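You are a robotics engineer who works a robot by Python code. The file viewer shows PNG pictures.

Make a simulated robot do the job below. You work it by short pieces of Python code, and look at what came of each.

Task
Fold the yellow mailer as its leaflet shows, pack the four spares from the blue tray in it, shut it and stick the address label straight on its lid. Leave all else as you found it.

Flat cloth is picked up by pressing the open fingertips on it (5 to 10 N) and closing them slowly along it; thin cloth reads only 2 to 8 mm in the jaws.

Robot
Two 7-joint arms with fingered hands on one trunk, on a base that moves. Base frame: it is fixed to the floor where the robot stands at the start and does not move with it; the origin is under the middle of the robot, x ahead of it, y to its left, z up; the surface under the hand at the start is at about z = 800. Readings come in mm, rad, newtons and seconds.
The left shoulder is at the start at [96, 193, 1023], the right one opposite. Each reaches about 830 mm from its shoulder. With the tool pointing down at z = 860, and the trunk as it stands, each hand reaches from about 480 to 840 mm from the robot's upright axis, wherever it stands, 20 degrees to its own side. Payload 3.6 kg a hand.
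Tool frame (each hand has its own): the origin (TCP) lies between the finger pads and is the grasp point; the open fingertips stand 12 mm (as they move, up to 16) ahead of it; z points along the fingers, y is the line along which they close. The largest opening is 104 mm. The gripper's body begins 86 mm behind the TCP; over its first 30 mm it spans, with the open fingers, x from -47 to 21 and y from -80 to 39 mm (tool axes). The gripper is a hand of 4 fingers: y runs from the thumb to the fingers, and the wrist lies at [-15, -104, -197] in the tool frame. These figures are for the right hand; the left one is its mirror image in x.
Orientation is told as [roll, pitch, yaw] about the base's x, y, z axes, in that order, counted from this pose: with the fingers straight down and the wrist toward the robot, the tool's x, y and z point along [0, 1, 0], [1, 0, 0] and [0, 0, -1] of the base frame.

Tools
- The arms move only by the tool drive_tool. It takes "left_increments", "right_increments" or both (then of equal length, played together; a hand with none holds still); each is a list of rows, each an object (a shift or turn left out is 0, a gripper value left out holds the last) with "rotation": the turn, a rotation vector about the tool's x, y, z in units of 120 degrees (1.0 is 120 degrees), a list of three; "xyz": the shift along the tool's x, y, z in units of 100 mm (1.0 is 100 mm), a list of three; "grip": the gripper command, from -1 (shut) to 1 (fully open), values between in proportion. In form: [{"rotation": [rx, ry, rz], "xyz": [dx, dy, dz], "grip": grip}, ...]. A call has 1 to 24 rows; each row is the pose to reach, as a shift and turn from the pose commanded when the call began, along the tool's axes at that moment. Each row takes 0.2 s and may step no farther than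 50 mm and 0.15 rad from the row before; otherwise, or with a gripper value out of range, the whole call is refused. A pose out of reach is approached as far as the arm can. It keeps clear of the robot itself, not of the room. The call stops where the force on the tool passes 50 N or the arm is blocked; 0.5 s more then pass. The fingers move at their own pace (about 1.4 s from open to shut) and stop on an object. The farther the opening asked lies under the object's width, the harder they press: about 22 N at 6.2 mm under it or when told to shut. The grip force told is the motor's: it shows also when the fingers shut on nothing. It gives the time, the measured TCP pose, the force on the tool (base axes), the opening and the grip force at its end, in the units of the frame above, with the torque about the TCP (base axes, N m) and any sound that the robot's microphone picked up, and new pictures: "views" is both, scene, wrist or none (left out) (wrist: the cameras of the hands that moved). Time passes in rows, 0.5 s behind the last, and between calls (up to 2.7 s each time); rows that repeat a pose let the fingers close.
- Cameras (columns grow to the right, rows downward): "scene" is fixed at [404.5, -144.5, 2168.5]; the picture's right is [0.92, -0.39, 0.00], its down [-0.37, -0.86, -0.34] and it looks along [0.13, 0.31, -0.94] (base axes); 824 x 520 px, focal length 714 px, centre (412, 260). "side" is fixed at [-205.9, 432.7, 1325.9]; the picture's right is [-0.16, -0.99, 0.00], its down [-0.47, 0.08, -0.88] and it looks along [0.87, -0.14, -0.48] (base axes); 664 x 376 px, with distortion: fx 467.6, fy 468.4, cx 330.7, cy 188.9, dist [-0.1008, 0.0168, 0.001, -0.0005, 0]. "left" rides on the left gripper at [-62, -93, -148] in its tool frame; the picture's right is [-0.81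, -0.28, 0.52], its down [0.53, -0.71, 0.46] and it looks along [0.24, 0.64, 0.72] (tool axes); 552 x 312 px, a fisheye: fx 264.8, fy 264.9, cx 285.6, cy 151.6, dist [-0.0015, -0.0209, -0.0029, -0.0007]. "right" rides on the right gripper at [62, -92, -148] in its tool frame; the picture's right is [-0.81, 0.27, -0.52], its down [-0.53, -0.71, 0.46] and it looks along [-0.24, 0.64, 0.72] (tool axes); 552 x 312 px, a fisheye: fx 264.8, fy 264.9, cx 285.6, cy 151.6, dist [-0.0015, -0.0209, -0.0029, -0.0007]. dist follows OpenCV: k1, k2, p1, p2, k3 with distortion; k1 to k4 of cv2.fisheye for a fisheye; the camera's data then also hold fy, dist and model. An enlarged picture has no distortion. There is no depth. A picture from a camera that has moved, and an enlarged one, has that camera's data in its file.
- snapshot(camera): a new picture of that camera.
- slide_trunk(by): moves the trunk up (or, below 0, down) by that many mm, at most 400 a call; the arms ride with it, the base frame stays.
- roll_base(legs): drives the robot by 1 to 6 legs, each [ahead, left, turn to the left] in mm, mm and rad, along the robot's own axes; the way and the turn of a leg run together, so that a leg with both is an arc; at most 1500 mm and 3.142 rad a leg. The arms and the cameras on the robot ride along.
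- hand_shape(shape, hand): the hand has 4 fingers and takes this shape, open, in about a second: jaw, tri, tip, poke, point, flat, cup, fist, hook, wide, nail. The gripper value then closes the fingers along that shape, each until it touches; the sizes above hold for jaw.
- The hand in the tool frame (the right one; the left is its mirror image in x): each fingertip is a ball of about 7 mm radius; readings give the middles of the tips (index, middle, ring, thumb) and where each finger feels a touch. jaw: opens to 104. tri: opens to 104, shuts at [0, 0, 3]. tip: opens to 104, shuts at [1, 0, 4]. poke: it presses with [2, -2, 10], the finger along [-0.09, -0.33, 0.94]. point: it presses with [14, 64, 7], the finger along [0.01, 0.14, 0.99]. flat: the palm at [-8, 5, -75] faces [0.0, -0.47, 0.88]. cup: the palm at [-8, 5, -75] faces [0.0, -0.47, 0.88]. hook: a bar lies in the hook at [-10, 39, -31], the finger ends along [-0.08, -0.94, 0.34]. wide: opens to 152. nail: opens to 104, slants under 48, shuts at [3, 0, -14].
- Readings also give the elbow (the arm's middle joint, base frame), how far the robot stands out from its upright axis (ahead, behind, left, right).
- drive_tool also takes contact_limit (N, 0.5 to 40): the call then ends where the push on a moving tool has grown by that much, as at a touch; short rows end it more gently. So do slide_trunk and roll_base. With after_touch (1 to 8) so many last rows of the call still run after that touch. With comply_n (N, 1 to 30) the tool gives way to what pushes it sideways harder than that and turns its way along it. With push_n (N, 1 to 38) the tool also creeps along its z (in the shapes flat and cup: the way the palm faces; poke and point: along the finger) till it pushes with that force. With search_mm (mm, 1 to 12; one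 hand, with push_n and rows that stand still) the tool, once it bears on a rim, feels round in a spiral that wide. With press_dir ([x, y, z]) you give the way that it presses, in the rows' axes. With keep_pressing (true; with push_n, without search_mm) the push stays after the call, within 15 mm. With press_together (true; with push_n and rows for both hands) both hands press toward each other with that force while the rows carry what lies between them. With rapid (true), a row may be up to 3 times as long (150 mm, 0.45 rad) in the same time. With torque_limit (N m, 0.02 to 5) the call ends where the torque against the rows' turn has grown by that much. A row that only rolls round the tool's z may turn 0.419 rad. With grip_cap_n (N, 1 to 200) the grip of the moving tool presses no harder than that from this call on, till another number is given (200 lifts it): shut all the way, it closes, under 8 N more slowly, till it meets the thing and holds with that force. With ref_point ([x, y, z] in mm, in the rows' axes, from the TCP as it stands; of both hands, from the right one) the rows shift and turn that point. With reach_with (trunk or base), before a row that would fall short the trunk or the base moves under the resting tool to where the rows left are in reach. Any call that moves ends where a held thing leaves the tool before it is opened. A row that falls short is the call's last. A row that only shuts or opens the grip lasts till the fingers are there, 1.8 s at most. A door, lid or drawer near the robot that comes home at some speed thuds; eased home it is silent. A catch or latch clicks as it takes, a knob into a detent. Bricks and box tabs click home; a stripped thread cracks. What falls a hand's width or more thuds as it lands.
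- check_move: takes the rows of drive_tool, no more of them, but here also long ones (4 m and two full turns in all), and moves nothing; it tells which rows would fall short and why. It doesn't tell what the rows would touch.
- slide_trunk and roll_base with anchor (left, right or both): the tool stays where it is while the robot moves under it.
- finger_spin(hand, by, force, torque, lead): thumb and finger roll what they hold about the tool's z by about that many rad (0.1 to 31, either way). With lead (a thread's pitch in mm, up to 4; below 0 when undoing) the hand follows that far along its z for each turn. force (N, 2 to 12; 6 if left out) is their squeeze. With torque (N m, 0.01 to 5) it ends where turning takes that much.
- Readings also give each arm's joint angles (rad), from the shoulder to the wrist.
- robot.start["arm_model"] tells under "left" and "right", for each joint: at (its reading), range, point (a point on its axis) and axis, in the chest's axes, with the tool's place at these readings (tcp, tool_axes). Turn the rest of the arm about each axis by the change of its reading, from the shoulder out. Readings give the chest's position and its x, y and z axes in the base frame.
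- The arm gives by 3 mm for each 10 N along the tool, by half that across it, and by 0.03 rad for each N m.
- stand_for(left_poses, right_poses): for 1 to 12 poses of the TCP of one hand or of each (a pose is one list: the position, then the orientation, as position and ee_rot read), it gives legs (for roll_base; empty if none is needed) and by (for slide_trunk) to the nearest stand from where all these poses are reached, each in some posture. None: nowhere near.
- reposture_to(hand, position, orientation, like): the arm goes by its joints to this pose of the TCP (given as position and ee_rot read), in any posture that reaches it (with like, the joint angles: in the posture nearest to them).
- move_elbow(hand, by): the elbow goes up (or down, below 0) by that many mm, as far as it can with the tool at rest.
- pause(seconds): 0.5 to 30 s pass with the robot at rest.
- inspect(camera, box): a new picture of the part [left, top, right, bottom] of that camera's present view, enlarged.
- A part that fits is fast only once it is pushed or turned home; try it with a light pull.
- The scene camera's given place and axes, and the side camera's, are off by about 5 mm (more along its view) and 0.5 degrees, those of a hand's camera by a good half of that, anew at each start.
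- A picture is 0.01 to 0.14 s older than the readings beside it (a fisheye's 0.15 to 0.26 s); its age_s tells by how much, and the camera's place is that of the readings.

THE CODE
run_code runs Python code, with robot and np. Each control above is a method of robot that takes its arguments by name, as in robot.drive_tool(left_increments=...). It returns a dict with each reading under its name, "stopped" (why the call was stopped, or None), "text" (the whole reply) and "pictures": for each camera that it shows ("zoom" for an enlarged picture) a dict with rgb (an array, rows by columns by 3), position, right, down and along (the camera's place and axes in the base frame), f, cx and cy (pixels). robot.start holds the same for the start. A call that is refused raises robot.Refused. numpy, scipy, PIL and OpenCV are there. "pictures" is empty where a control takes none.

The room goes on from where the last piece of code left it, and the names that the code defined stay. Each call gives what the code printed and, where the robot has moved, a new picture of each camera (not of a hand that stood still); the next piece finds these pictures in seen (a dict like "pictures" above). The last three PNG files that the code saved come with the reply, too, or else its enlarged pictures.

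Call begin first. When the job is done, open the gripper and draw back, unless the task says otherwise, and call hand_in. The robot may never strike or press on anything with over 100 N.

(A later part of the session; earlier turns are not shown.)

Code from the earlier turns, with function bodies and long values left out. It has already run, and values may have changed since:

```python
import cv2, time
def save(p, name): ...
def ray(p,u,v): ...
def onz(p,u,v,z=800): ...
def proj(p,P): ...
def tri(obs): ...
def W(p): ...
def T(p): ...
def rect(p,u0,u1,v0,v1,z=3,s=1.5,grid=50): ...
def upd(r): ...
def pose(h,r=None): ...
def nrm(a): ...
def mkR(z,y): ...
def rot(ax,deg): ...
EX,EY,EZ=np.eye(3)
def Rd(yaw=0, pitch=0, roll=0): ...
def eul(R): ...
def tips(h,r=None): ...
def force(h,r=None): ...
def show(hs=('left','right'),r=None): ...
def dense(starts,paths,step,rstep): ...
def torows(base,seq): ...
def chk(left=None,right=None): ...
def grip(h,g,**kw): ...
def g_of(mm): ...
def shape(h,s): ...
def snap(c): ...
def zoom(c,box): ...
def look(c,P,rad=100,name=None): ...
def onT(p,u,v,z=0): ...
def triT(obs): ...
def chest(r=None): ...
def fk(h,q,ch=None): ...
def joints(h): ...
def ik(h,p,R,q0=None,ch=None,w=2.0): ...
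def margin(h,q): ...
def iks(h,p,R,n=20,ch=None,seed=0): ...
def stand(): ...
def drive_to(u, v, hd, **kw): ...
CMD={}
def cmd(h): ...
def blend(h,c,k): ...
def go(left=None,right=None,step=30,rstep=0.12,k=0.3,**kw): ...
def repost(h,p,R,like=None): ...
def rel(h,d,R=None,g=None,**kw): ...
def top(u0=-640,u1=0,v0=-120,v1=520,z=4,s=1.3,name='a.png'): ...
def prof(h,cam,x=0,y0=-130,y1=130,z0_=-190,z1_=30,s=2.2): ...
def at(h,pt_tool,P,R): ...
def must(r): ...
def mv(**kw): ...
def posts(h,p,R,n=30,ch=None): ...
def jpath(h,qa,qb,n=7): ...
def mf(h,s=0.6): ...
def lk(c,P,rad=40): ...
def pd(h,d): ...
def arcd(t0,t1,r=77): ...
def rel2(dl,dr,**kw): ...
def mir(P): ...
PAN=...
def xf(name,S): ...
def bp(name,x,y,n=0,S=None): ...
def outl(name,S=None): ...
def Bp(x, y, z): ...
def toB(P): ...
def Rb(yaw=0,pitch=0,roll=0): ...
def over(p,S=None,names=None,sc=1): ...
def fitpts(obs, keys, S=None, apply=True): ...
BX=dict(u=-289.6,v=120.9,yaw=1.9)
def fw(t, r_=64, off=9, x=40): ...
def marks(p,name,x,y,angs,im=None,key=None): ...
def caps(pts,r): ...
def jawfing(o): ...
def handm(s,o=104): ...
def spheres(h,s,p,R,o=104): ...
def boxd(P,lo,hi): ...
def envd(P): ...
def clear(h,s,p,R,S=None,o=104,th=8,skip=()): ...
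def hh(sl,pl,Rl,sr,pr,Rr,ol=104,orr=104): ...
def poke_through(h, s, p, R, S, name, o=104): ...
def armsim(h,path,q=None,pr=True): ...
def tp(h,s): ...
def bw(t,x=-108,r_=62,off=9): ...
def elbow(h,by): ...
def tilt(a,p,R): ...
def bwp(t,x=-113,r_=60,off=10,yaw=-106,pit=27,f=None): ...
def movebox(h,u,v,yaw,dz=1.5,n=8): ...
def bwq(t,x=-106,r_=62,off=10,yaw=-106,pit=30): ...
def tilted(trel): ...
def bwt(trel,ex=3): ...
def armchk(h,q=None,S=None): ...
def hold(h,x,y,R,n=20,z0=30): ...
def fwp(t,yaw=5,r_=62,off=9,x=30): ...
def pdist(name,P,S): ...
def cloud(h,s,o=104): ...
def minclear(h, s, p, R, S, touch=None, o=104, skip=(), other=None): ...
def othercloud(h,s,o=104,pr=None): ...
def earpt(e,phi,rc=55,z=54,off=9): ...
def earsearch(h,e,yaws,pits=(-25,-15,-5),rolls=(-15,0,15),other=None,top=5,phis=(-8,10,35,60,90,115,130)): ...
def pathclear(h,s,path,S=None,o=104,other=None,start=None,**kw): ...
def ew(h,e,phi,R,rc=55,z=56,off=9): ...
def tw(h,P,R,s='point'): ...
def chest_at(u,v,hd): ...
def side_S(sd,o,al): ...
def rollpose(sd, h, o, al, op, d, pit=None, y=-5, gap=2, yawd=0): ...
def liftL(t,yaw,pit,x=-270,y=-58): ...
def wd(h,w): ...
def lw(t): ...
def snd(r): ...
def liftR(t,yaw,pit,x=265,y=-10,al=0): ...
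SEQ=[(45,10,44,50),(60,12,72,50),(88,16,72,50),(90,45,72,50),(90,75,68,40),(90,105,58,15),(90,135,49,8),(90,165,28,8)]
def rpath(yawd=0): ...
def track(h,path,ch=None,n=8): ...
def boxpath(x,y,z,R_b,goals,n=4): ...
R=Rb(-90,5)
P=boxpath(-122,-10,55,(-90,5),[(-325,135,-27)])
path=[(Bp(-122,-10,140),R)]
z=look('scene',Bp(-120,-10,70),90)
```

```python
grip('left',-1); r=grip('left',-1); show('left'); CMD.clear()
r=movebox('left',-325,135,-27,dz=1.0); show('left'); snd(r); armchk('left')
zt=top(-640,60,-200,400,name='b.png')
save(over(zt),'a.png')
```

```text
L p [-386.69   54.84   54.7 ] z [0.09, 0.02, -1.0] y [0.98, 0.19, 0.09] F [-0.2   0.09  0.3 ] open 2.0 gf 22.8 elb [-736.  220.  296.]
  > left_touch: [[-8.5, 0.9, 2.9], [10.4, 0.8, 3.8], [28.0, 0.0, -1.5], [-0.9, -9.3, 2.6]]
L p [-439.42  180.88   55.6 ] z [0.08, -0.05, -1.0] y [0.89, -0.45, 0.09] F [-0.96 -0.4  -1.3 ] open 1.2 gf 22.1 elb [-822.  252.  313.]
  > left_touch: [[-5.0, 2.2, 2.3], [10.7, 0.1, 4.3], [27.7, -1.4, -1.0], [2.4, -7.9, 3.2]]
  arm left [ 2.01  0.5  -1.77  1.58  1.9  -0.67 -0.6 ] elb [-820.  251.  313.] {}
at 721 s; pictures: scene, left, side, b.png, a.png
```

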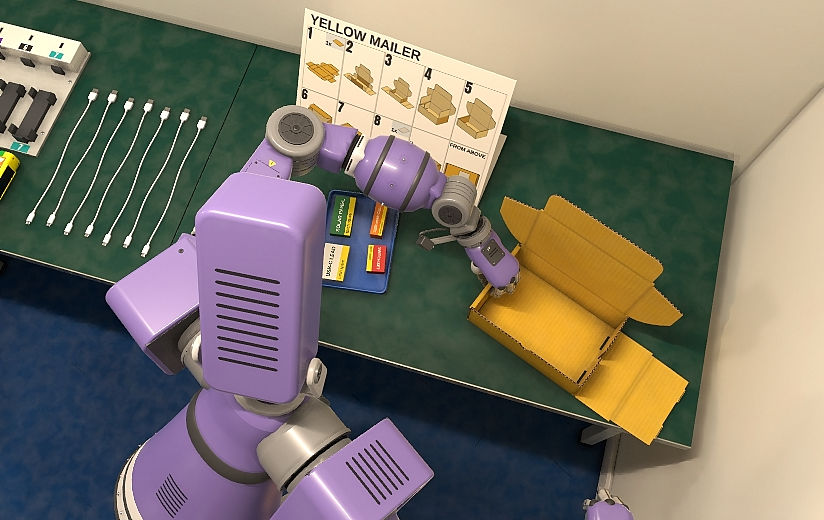

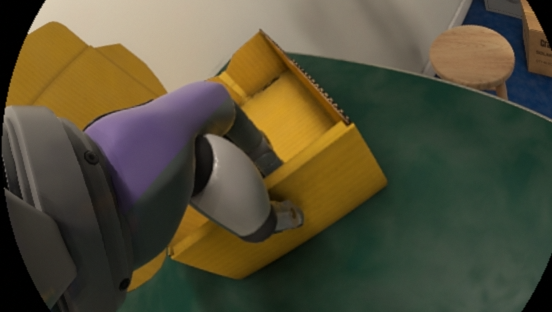

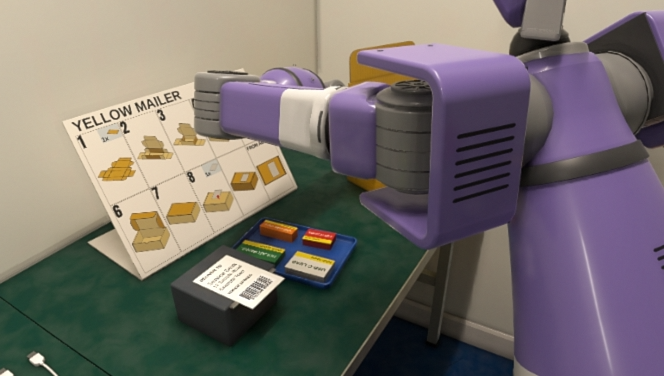

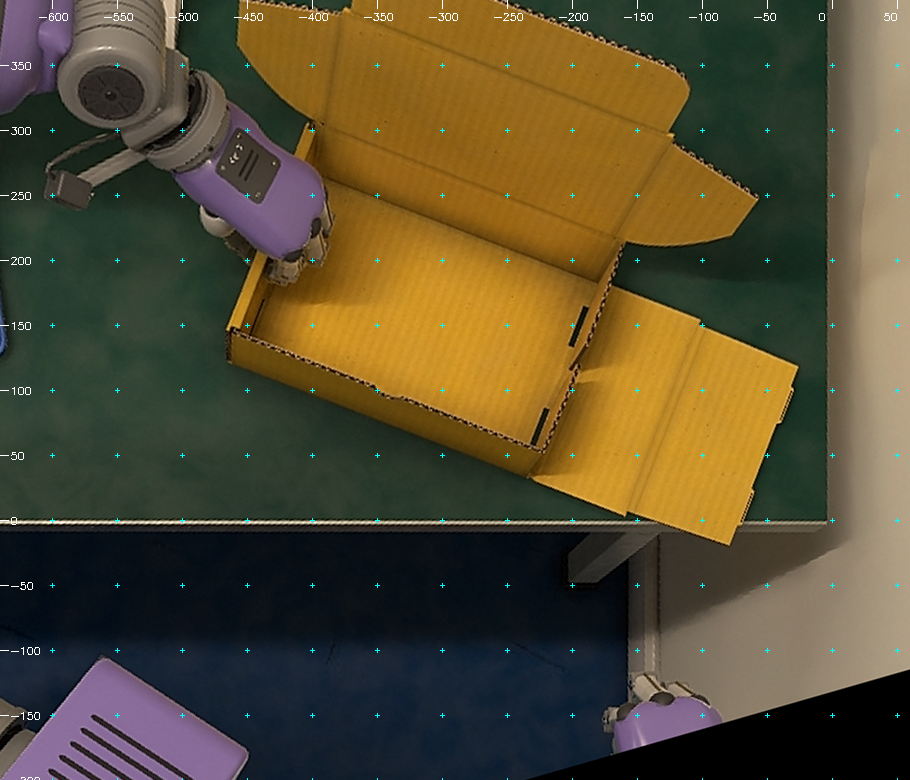

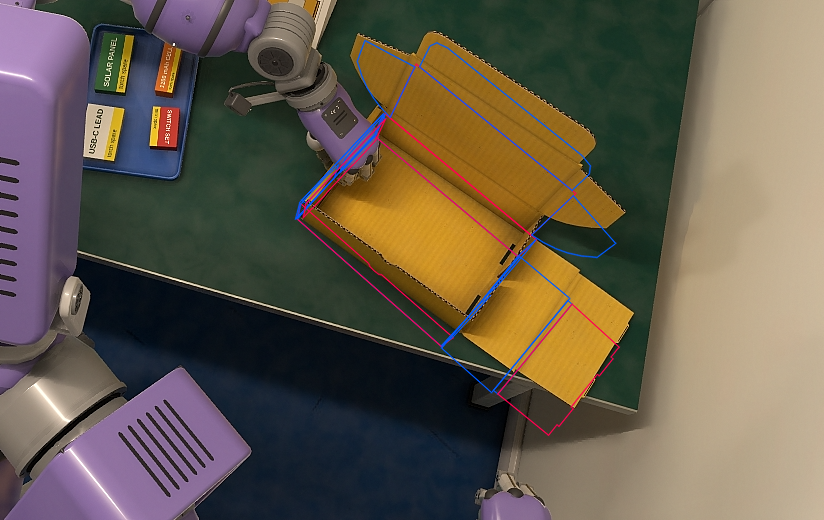

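```python
def autofit(p,keys,names,S=None,apply=True,scales=(8,4,2),pr=True):
    S=dict(S or BX); g=cv2.GaussianBlur(p['rgb'],(0,0),1.2)
    E=np.zeros(g.shape[:2],np.uint8)
    for c in range(3): E|=cv2.Canny(g[...,c],25,60)
    D=cv2.distanceTransform(255-E,cv2.DIST_L2,5); from scipy.ndimage import map_coordinates
    loc={}
    for n in names:
        A=np.array(PAN[n][3],float); loc[n]=np.vstack([np.linspace(A[i],A[(i+1)%len(A)],max(2,int(np.linalg.norm(A[i]-A[(i+1)%len(A)])/5)))[:-1] for i in range(len(A))])
    def f(x):
        S.update(zip(keys,x)); o=[]
        for n in names:
            R,t=xf(n,S); q=proj(p,W(t+np.c_[loc[n],np.zeros(len(loc[n]))]@R.T)); o.append(map_coordinates(D,[q[:,1],q[:,0]],order=1,mode='nearest'))
        return np.concatenate(o)
    x=np.array([S.get(k,0) for k in keys],float)
    from scipy.optimize import minimize
    for sc in scales:
        x=minimize(lambda x:np.mean(1-np.exp(-(f(x)/sc)**2)),x,method='Powell',options=dict(xtol=0.02,ftol=1e-4,maxfev=400),bounds=[(a-2*sc,a+2*sc) for a in x]).x
    r=f(x)
    if pr: print({k:round(float(S[k]),1) for k in keys},'inl %.2f'%(r<2).mean())
    if apply: BX.update(S)
    return S
grip('left',g_of(44)); CMD.clear(); r=rel('left',[0,0,80],step=20,contact_limit=3); show('left')
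BX.update(u=-320.6,v=149.8,yaw=-20.5)
zt=top(-640,60,-200,450,name='b.png')
autofit(zt,['u','v','yaw'],['oR','iR','F','oL'],scales=(4,2)); autofit(zt,['B','lid'],['lid','T','dL','dR'],scales=(4,2))
save(over(zt),'a.png')
P=boxpath(-55,-79,55,(0,0),[(-325,135,-74)]); armsim('left',[(P[0][0]+[0,0,80],P[0][1])]+P); print(pathclear('left','jaw',[(P[0][0]+[0,0,80],P[0][1])],o=44))
```

```text
L p [-438.   180.1  136.1] z [0.08, -0.04, -1.0] y [0.89, -0.45, 0.09] F [ 0.05 -0.22  0.  ] open 42.1 gf 0.0 elb [-828.  252.  361.]
{'u': -322.7, 'v': 152.6, 'yaw': -20.9} inl 0.79
{'B': 88.1, 'lid': -1.5} inl 0.71
   e0 [ 2.34 -0.04 -1.82  1.77  1.18 -1.56  2.06] m0.37 elb [-675.  176.  410.] {}
   e0 [ 2.2  -0.08 -1.95  1.72  1.03 -1.49  2.14] m0.32 elb [-662.  174.  363.] {}
   e0 [ 2.23  0.04 -1.99  1.84  0.94 -1.33  1.97] m0.44 elb [-692.  197.  374.] {}
   e0 [ 2.26  0.15 -2.04  1.89  0.88 -1.13  1.77] m0.53 elb [-722.  216.  381.] {}
   e0 [ 2.29  0.24 -2.08  1.87  0.87 -0.9   1.53] m0.48 elb [-746.  227.  388.] {}
   e0 [ 2.32  0.27 -2.14  1.8   0.98 -0.64  1.22] m0.42 elb [-759.  231.  397.] {}
(41.0, 'thumb', 'oL', 6, 22)
at 726 s; pictures: scene, left, side, b.png, a.png
```

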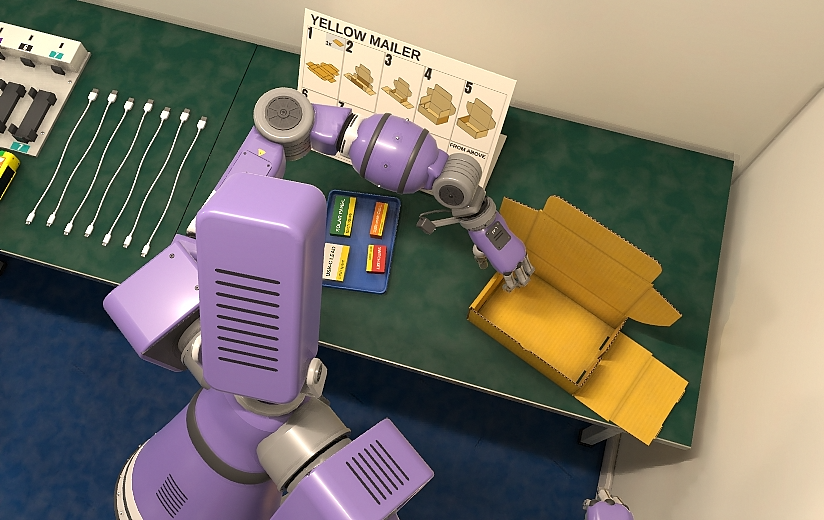

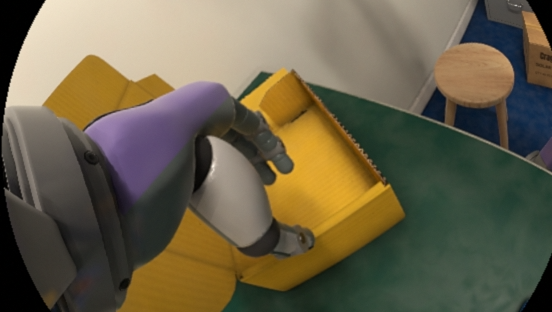

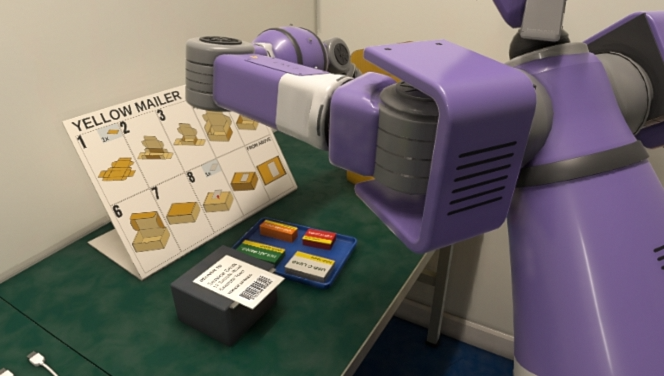

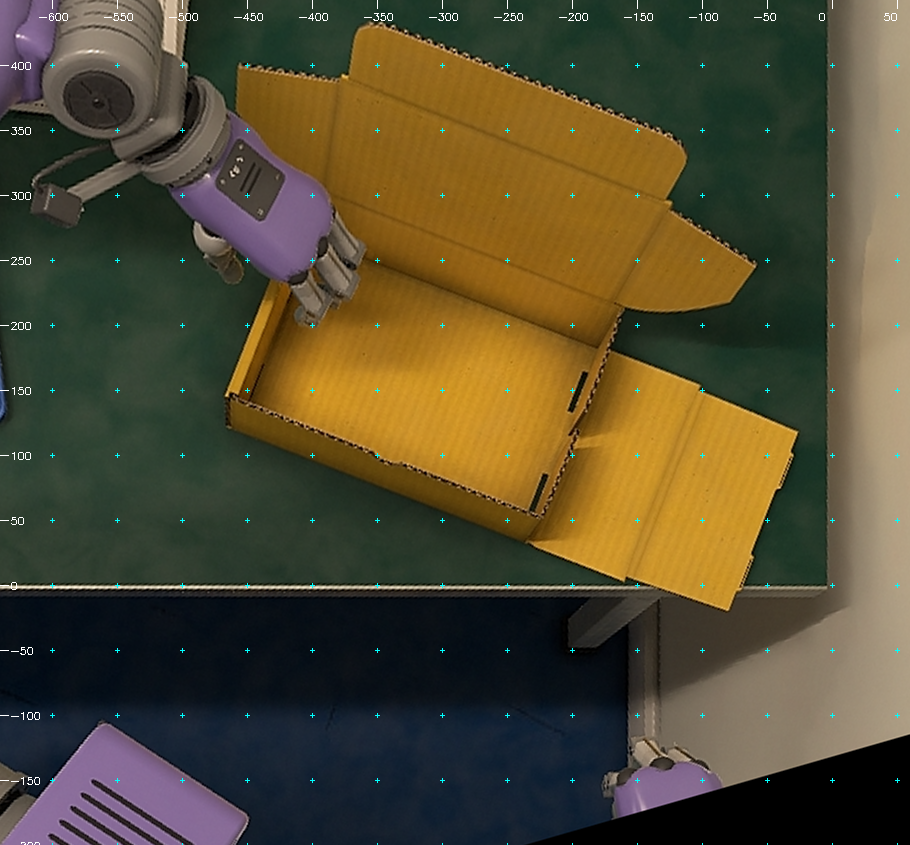

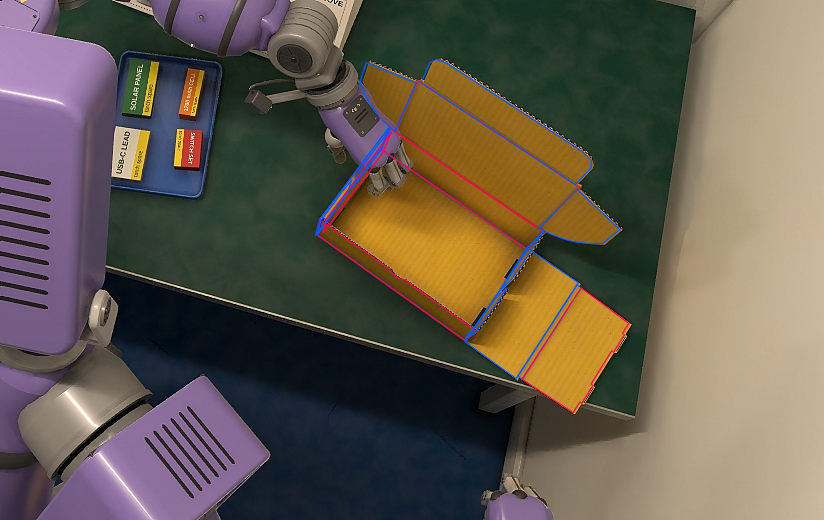

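```python
mv(left=(P[0][0]+[0,0,80],P[0][1]))
must(go(left=P[0],step=15,contact_limit=3))
grip('left',-1); r=grip('left',-1); show('left'); CMD.clear()
r=movebox('left',-325,135,-78,dz=1.0,n=10); show('left'); snd(r); armchk('left')
zt=top(-640,60,-200,450,name='b.png')
BX['yaw']=-73
autofit(zt,['u','v','yaw'],['oR','iR','F','oL','lid','T','dR','dL'],scales=(10,5,2))
save(over(zt),'a.png')
```

```text
L p [-402.32   99.65   53.3 ] z [-0.01, 0.0, -1.0] y [0.36, 0.93, 0.0] F [-0.46 -0.38 -0.2 ] open 0.0 gf 22.2 elb [-670.  180.  328.]
  > left_touch: [[-2.0, 1.5, 3.2], [10.8, -0.4, 4.3], [26.7, -2.0, 1.3], [0.3, -2.2, 3.2]]
L p [-412.07  172.99   52.8 ] z [0.0, 0.0, -1.0] y [0.98, 0.21, 0.0] F [ 0.21  1.33 -0.6 ] open 0.0 gf 22.4 elb [-778.  241.  357.]
  > left_touch: [[-8.9, 4.1, 3.8], [9.7, -2.9, 3.1], [25.5, -6.8, -2.4], [1.3, -2.9, 2.4]]
  arm left [ 2.2   0.35 -1.98  1.76  1.03 -0.71  0.95] elb [-776.  243.  358.] {}
{'u': -310.6, 'v': 166.7, 'yaw': -60.8} inl 0.64
at 740 s; pictures: scene, left, side, b.png, a.png
```

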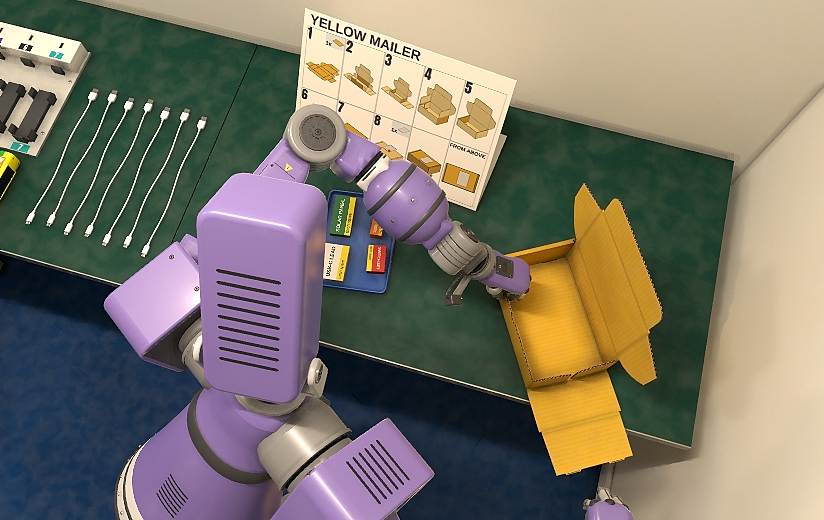

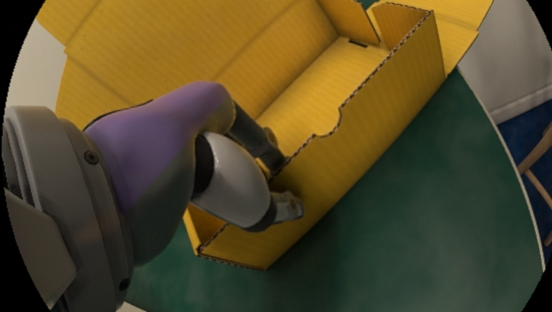

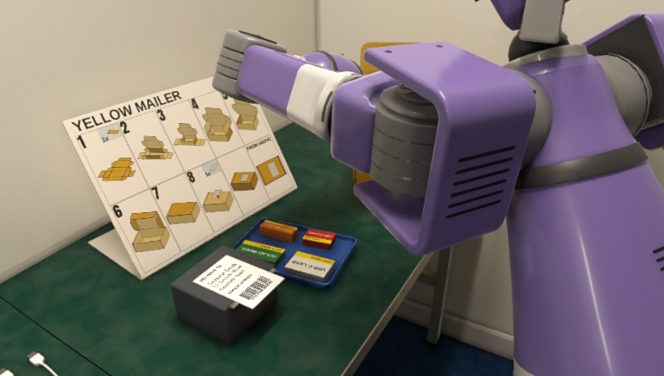

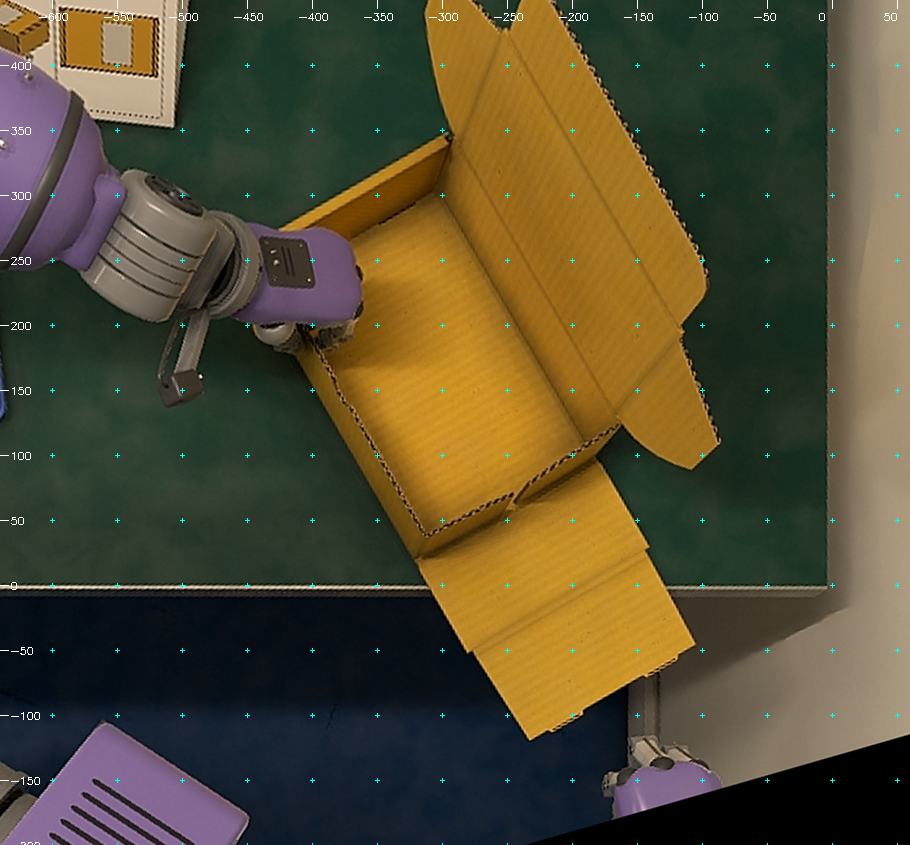

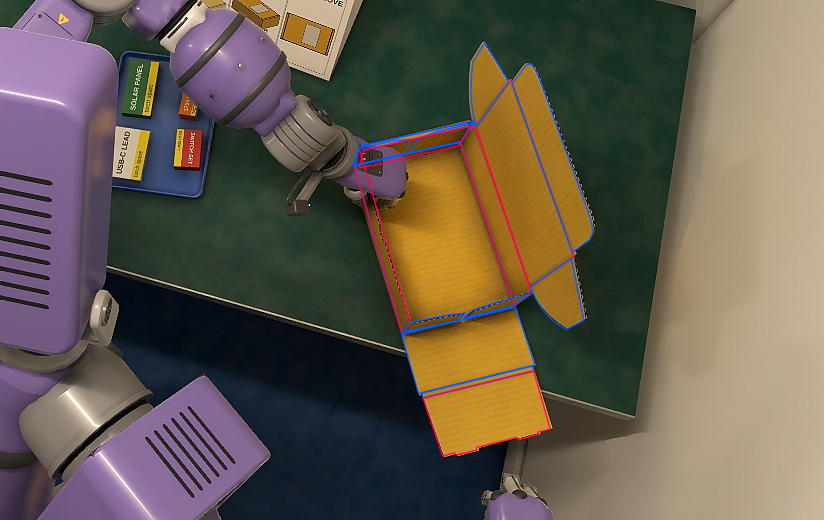

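```python
r=movebox('left',-335,140,-75,dz=0.5,n=5); show('left'); armchk('left')
grip('left',g_of(44)); CMD.clear(); r=rel('left',[0,0,75],step=20,contact_limit=3); show('left')
zt=top(-640,60,-200,450,name='b.png')
autofit(zt,['u','v','yaw'],['oR','iR','F','oL','lid','T','dR','dL'],scales=(10,5,2))
autofit(zt,['u','v','yaw'],['oR','iR','base'],scales=(2,))
autofit(zt,['B','lid'],['lid','T','dL','dR'],scales=(4,2)); autofit(zt,['F','eFR','eBR'],['F','eFR','eBR'],scales=(2,),apply=False)
save(over(zt),'a.png')
```

```text
L p [-433.64  170.63   52.9 ] z [0.0, 0.0, -1.0] y [1.0, -0.04, 0.0] F [-0.1   1.08 -0.4 ] open 0.0 gf 22.0 elb [-795.  247.  372.]
  > left_touch: [[-8.5, 3.0, 4.2], [10.2, -1.6, 3.8], [24.9, -6.4, -1.8], [1.1, -2.7, 3.0]]
  arm left [ 2.27  0.41 -2.06  1.78  1.28 -0.53  0.55] elb [-795.  245.  370.] {}
L p [-433.02  171.78  127.9 ] z [0.01, 0.01, -1.0] y [1.0, -0.04, 0.01] F [ 0.28 -0.03  0.1 ] open 42.9 gf 0.2 elb [-811.  242.  409.]
{'u': -338.1, 'v': 131.1, 'yaw': -75.2} inl 0.58
{'u': -339.5, 'v': 131.2, 'yaw': -74.8} inl 0.74
{'B': 85.7, 'lid': 1.3} inl 0.49
{'F': 88.8, 'eFR': 88.3, 'eBR': 93.0} inl 0.89
at 748 s; pictures: scene, left, side, b.png, a.png
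```

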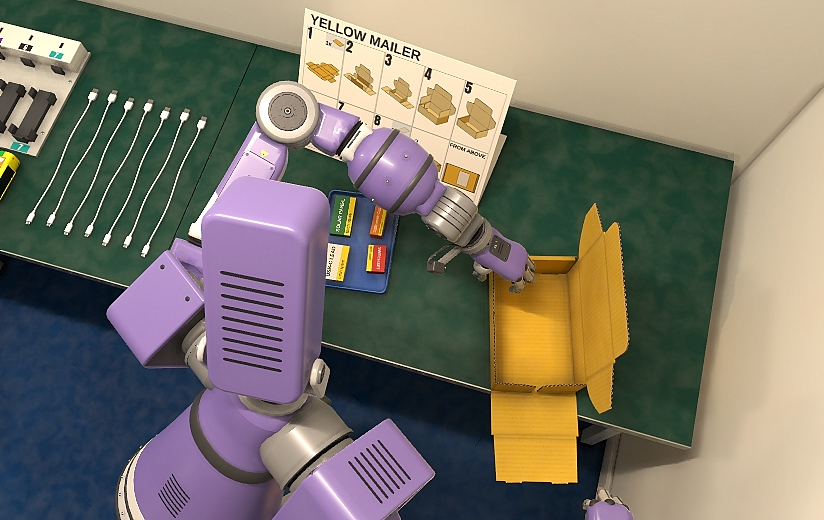

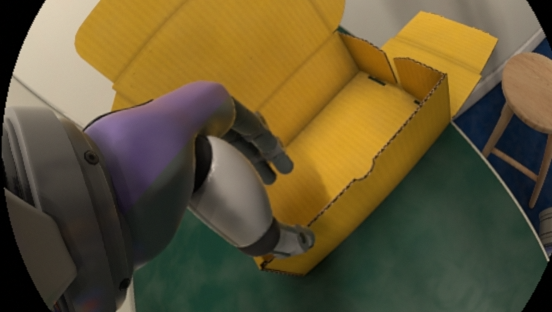

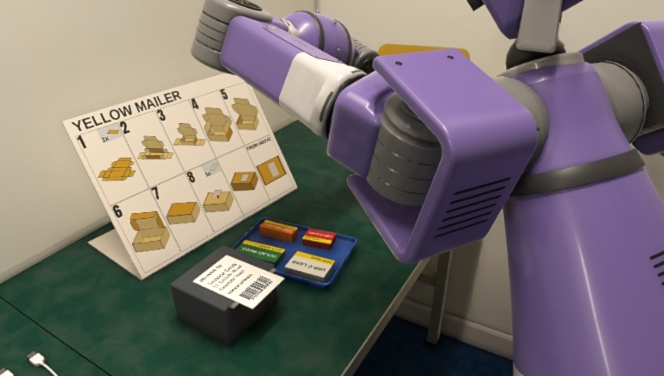

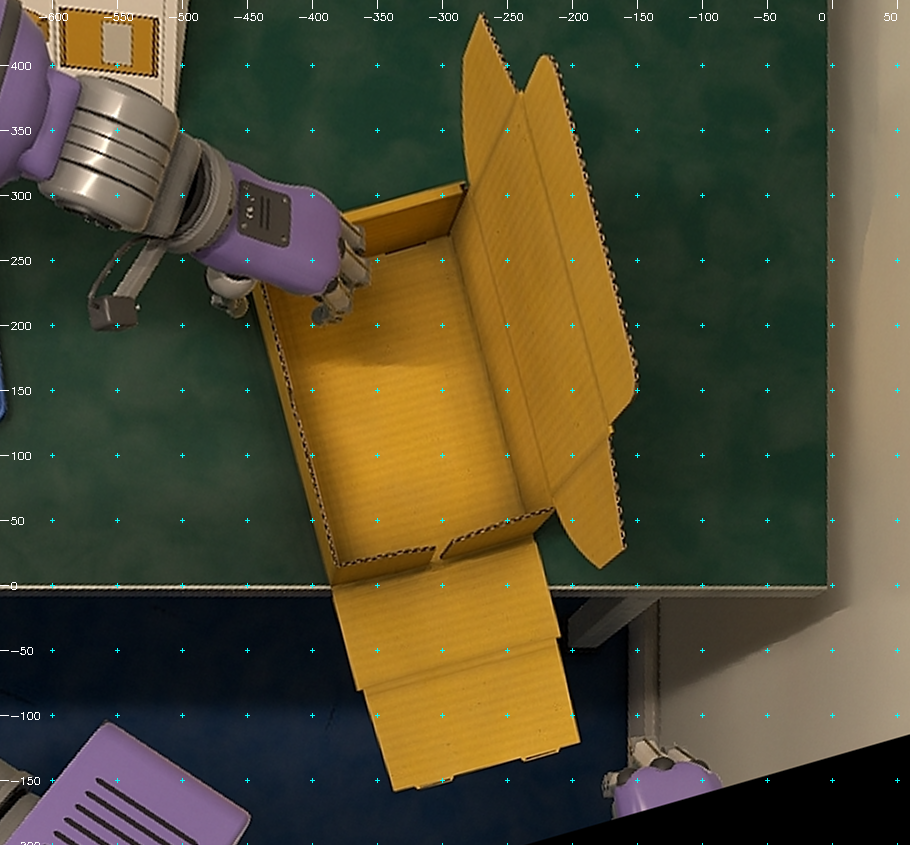

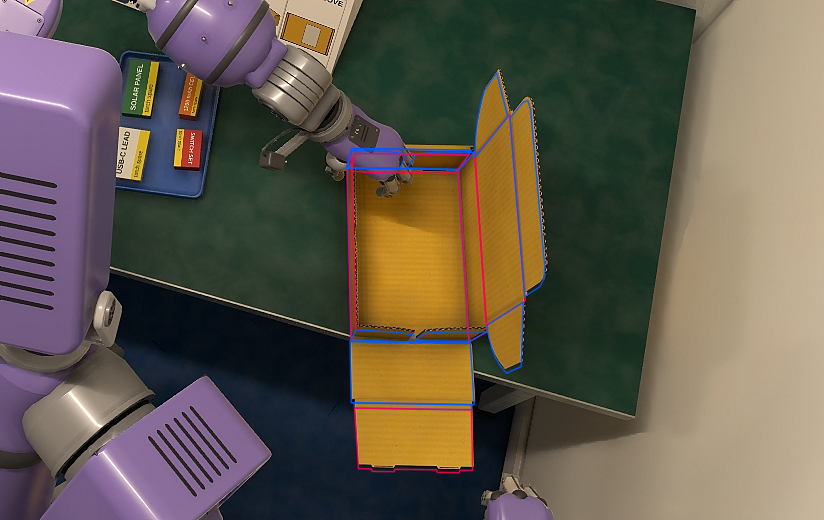

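```python
BX.update(u=-340.5,v=136,B=87.5,lid=-1.5)
zt=look('scene',Bp(60,30,40),270)
autofit(zt,['u','v','yaw'],['oR','iR','F','oL','sL','lid','T','dR','dL','eFR','eBR'],scales=(3,1.5))
autofit(zt,['B','lid'],['B','lid','T','dL','dR'],scales=(3,1.5)); autofit(zt,['F','eFR','eBR'],['F','eFR','eBR'],scales=(2,),apply=False)
save(over(zt),'a.png')
z=look('scene',Bp(120,30,60),90); save(over(z),'b.png'); save(z,'c.png')
```

```text
{'u': -339.9, 'v': 136.7, 'yaw': -74.8} inl 0.60
{'B': 86.3, 'lid': 0.3} inl 0.50
{'F': 88.5, 'eFR': 86.0, 'eBR': 89.0} inl 0.90
at 748 s; pictures: a.png, b.png, c.png
```

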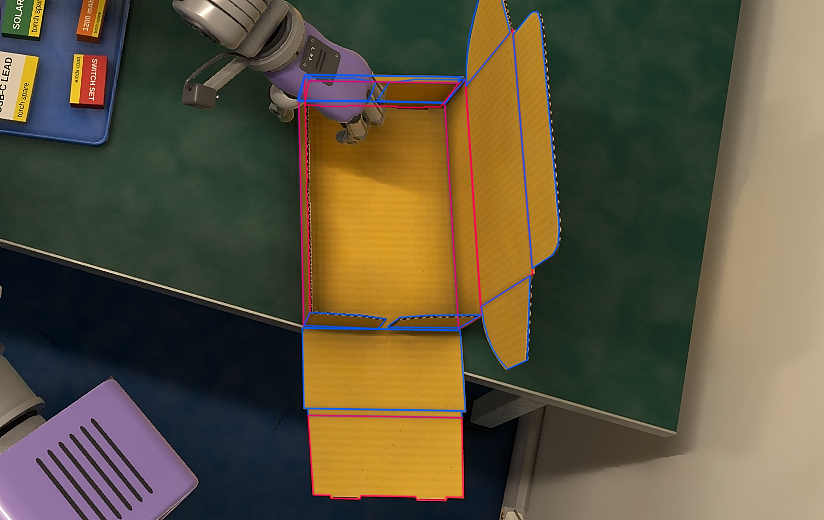

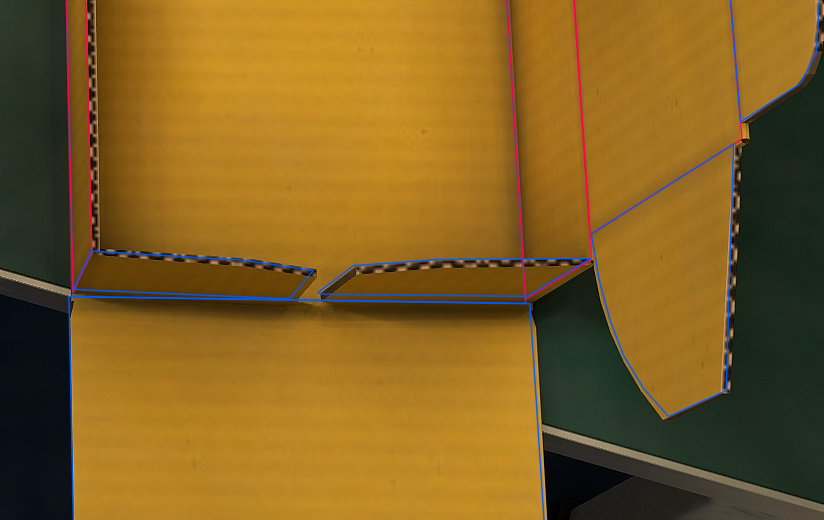

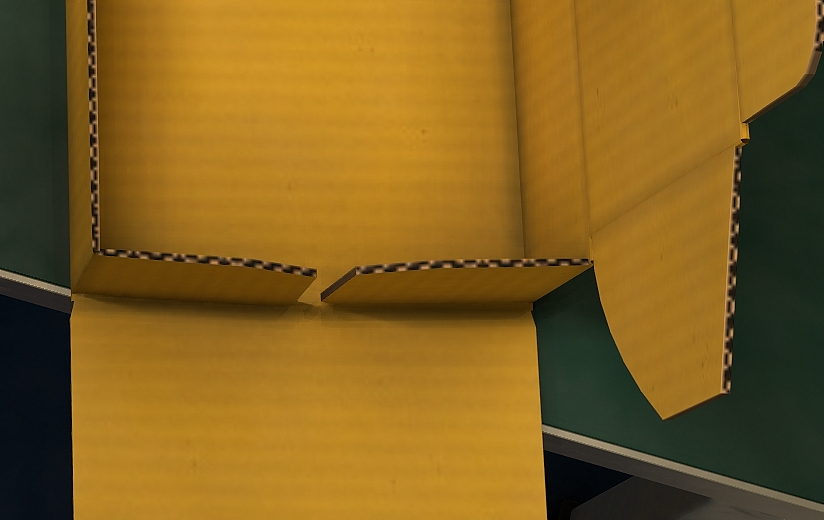

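```python
shape('left','poke'); CMD.clear()
LH=Rb(0,3); wL=(at('left',tp('left','poke'),Bp(-5,0,10),LH),LH)
print(pathclear('left','poke',[(wL[0]+[0,0,115],LH),(wL[0]+[0,0,15],LH)])); armsim('left',[(wL[0]+[0,0,115],LH),wL])
mv(left=(wL[0]+[0,0,115],LH))
hold('left',-5,0,LH,24)
oc=othercloud('left','poke')
for t in (-8,0,20,40,60,80):
    w=liftR(t,90,25); print(t,w[0].round(0),minclear('right','flat',*w,side_S('R',max(t,0),0),skip=('iR',),other=oc))
for o,al,op,pt in SEQ:
    w=rollpose('R','right',o,al,op,52,pt); print(o,al,w[0].round(0),minclear('right','jaw',w[0],w[1],side_S('R',o,al),o=op,skip=('iR',),other=oc))
armsim('right',rpath())
```

```text
(14.5, 'index', 'base', 24, 25)
   e0 [ 2.38  0.16 -1.93  1.64  1.21 -0.77  1.02] m0.56 elb [-724.  211.  404.] {}
   e0 [ 2.13  0.12 -2.    1.56  0.9  -0.7   1.15] m0.52 elb [-709.  213.  324.] {}
L p [-342.44  142.68   13.6 ] z [0.06, 0.01, -1.0] y [0.96, 0.26, 0.06] F [ 1.08  0.88 10.6 ] open 0.1 gf 0.0 elb [-708.  210.  323.]
  > left_touch: [[-5.0, 4.1, 10.6], -, -, -]
  arm left [ 2.12  0.11 -2.    1.54  0.89 -0.69  1.16] elb [-709.  210.  324.] {}
-8 [-269. -207.  -87.] (51.2, 'middle', 'sR')
0 [-268. -209.  -68.] (47.2, 'middle', 'sR')
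20 [-269. -204.  -19.] (47.2, 'middle', 'sR')
40 [-275. -183.   26.] (47.2, 'middle', 'sR')
60 [-284. -148.   60.] (47.2, 'middle', 'sR')
80 [-296. -104.   80.] (47.2, 'middle', 'sR')
45 10 [-281.  -99.   82.] (44.2, 'index', 'sR')
60 12 [-287.  -78.   94.] (44.2, 'index', 'sR')
88 16 [-305.  -11.  111.] (43.4, 'thumb', 'oR')
90 45 [-313.   19.  101.] (14.5, 'thumb', 'eFR')
90 75 [-317.   34.   86.] (2.9, 'thumb', 'eFR')
90 105 [-318.   38.   76.] (3.2, 'thumb', 'eFR')
90 135 [-317.   33.   54.] (4.6, 'thumb', 'eFR')
90 165 [-314.   23.   36.] (4.4, 'thumb', 'eFR')
   e0 [-0.05  0.54  0.7   1.6   1.86 -1.38 -1.61] m0.63 elb [-475. -469.  104.] {}
   e0 [-0.14  0.59  0.85  1.87  1.91 -1.39 -1.34] m0.62 elb [-470. -490.  126.] {}
   e0 [-0.11  0.66  0.85  2.06  1.89 -1.31 -1.1 ] m0.46 elb [-449. -487.  134.] {}
   e0 [ 0.12  0.48  0.76  1.88  2.1  -1.34 -1.3 ] m0.63 elb [-466. -431.   79.] {}
   e0 [ 0.15  0.49  0.72  1.94  2.07 -1.28 -1.24] m0.58 elb [-460. -426.   77.] {}
   e0 [ 0.27  0.5   0.54  2.03  1.93 -1.13 -1.1 ] m0.49 elb [-442. -398.   69.] {}
   e0 [ 0.33  0.48  0.44  2.01  1.85 -1.08 -1.1 ] m0.50 elb [-440. -380.   62.] {}
   e0 [ 0.37  0.57  0.34  2.05  1.66 -1.05 -0.91] m0.46 elb [-414. -379.   74.] {}
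   e0 [ 0.61  0.75  0.11  2.12  1.3  -1.29 -0.45] m0.39 elb [-349. -349.  109.] {}
   e0 [ 0.66  0.77  0.02  2.1   1.23 -1.35 -0.41] m0.42 elb [-341. -342.  114.] {}
   e0 [ 0.59  0.77  0.05  2.09  1.23 -1.31 -0.46] m0.43 elb [-349. -355.  110.] {}
at 755 s; pictures: scene, left, side
```

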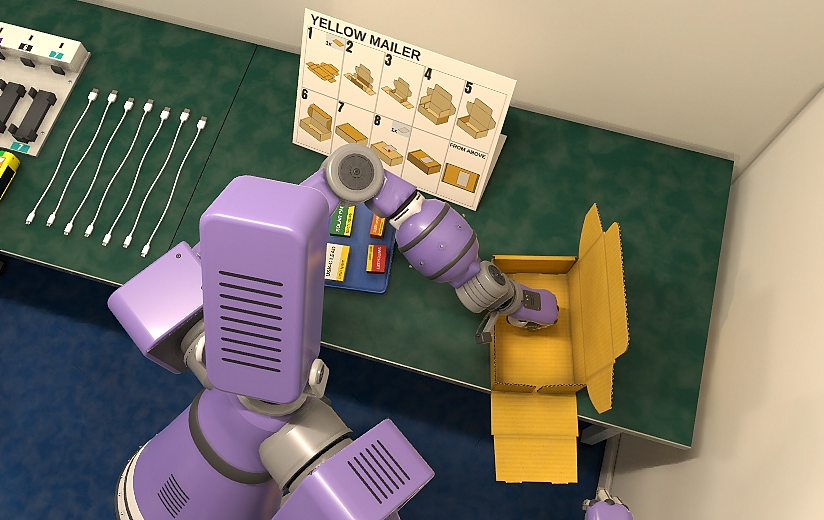

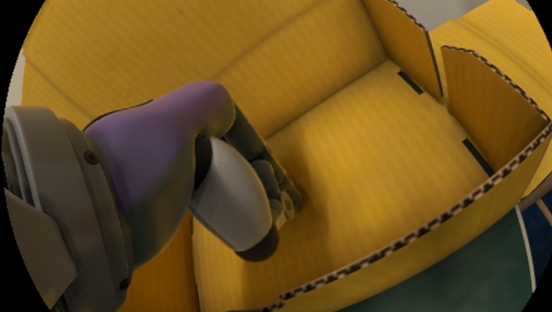

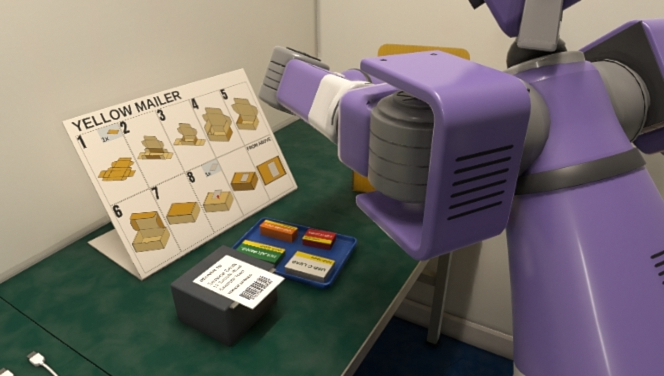

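```python
print(mf('left'))
r=rel('right',[0,-70,0]); shape('right','flat'); CMD['right']=None
w0=liftR(-8,90,33); back=rot(EZ,BX['yaw'])@np.array([60.,0,0])
path=[(w0[0]+back+[0,0,170],w0[1]),(w0[0]+back,w0[1]),w0]
print(pathclear('right','flat',path,other=oc)); armsim('right',path); print(chk(right=path))
```

```text
[ 1.55  1.26 19.7 ]
(17.4, 'middle', 'iR', 44, 45)
   e0 [-0.09  0.57  1.12  1.74  2.07 -1.68 -1.33] m0.33 elb [-470. -486.  125.] {}
   e0 [ 0.07  0.5   0.85  1.28  1.87 -1.67 -1.82] m0.34 elb [-468. -445.   89.] {}
   e0 [ 0.11  0.42  0.77  1.44  1.82 -1.56 -1.71] m0.45 elb [-484. -429.   73.] {}
every row is in reach
right fingertips at the last pose, as now bent (base frame): [[614.0, -152.0, 769.0], [638.0, -151.0, 771.0], [653.0, -169.0, 763.0], [566.0, -181.0, 768.0]]
at 759 s; pictures: scene, right, side
```

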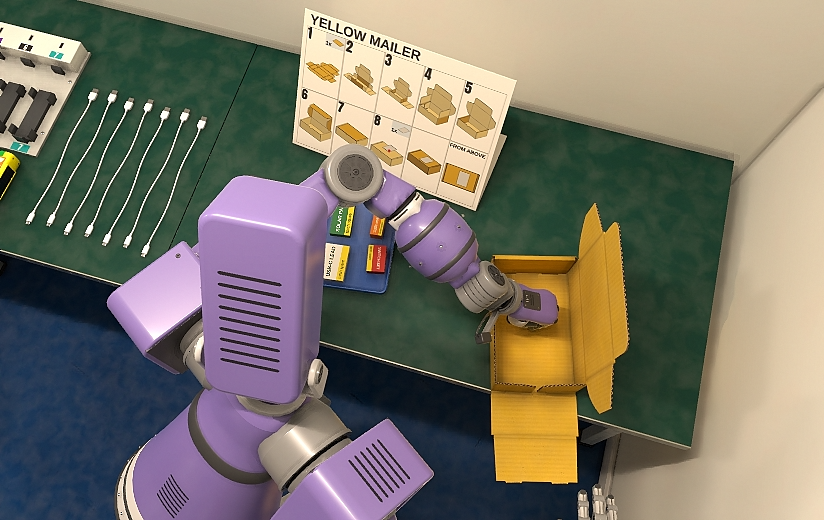

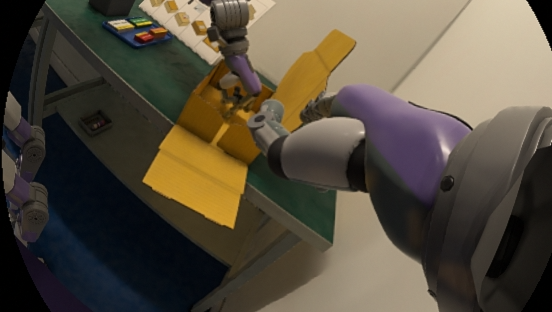

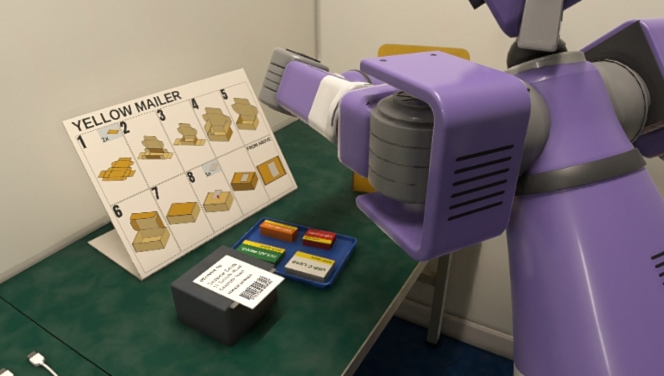

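```python
mv(right=path[0]); must(go(right=path[1:],step=20,contact_limit=5)); show('right'); armchk('right')
r=go(right=[liftR(t,90,33) for t in (0,10,20,30,40,50,60)],step=8,contact_limit=6); show(); armchk('right')
z=look('scene',Bp(130,0,60),170); save(over(z,side_S('R',57,6),['oR','iR','dR']),'a.png')
```

```text
R p [-269.91 -197.04 -100.6 ] z [-0.14, 0.53, -0.84] y [-0.22, 0.81, 0.54] F [0.82 0.41 0.5 ] open 0.0 gf 0.1 elb [-482. -430.   71.]
  > left_touch: [[-8.3, -11.3, 6.4], -, -, -]
  arm right [ 0.11  0.43  0.77  1.44  1.82 -1.56 -1.72] elb [-483. -429.   73.] {}
L p [-341.96  142.55    9.7 ] z [0.06, 0.01, -1.0] y [0.96, 0.26, 0.06] F [ 2.09  1.71 24.1 ] open 0.1 gf 0.0 elb [-706.  210.  320.]
R p [-284.13 -140.37   47.9 ] z [-0.14, 0.52, -0.84] y [-0.22, 0.81, 0.54] F [-0.28 -0.61 -1.9 ] open 0.0 gf 0.0 elb [-472. -448.   90.]
  > left_touch: [[-6.6, -9.5, 5.5], -, -, -]
  > right_touch: [-, [-10.4, 114.6, -18.1], -, -]
  arm right [ 0.04  0.5   0.84  1.97  1.88 -1.44 -1.19] elb [-471. -451.   90.] {}
at 778 s; pictures: scene, right, left, side, a.png
```

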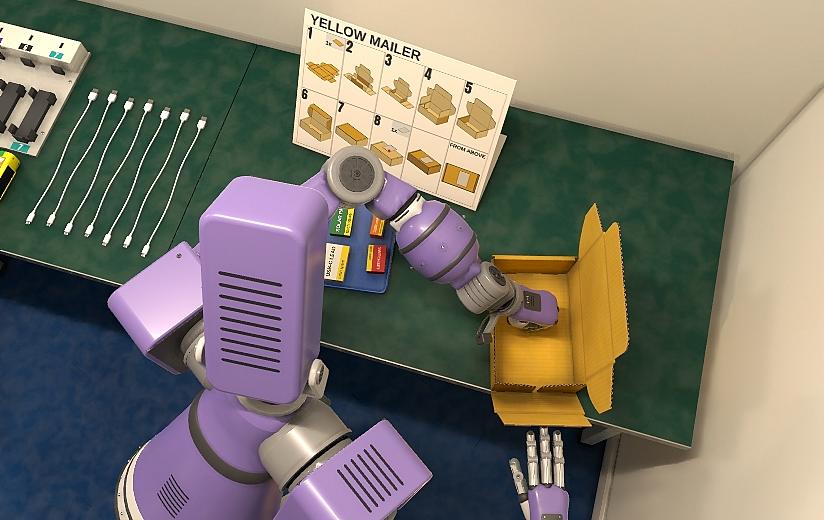

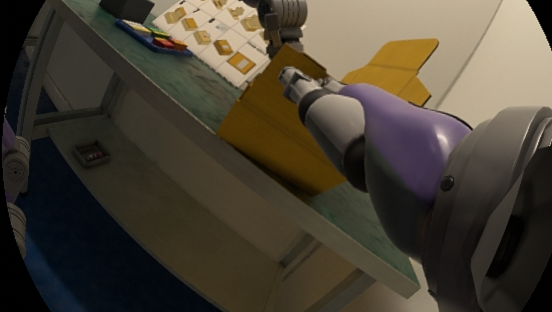

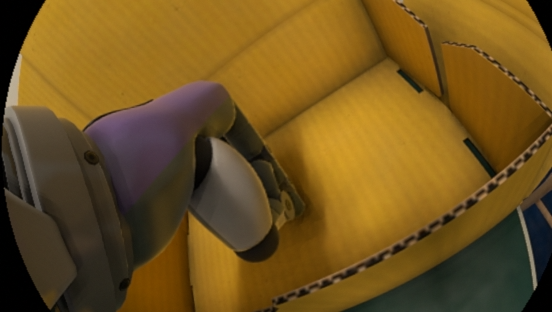

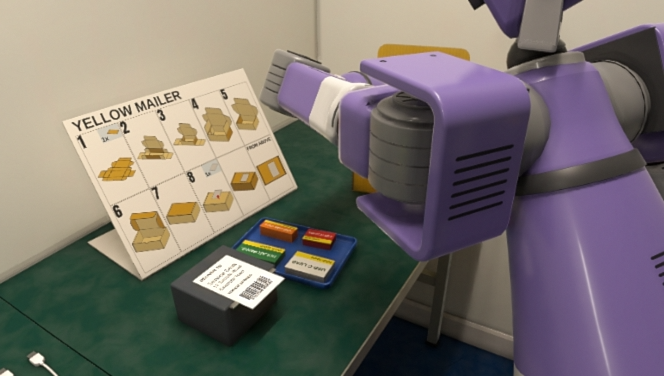

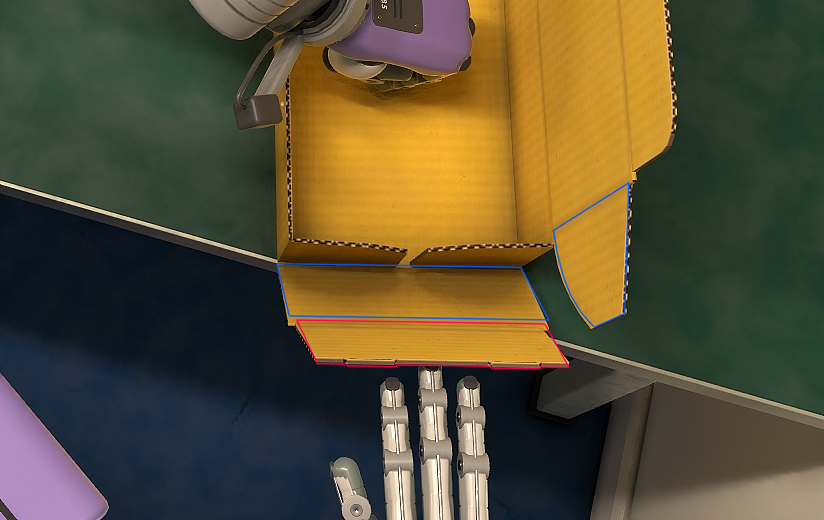

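```python
r=go(right=[liftR(t,90,33) for t in (70,78,85,90)],step=6,contact_limit=5); show('right'); armchk('right')
z=look('scene',Bp(130,0,60),170); S=autofit(z,['oR','iR'],['oR','iR'],S=side_S('R',86,10),apply=False,scales=(5,2)); save(over(z,S,['oR','iR','dR']),'a.png')
```

```text
R p [-304.34  -75.56   71.9 ] z [-0.14, 0.53, -0.84] y [-0.22, 0.81, 0.55] F [ 0.2  -0.87 -0.3 ] open 0.0 gf 0.1 elb [-450. -431.   82.]
  > left_touch: [[-6.9, -9.7, 6.5], -, -, -]
  > right_touch: [-, [-11.5, 113.3, -17.8], -, -]
  arm right [ 0.14  0.53  0.69  2.1   1.76 -1.3  -1.  ] elb [-451. -431.   83.] {}
{'oR': 78.2, 'iR': -2.8} inl 0.75
at 782 s; pictures: scene, right, side, a.png
```

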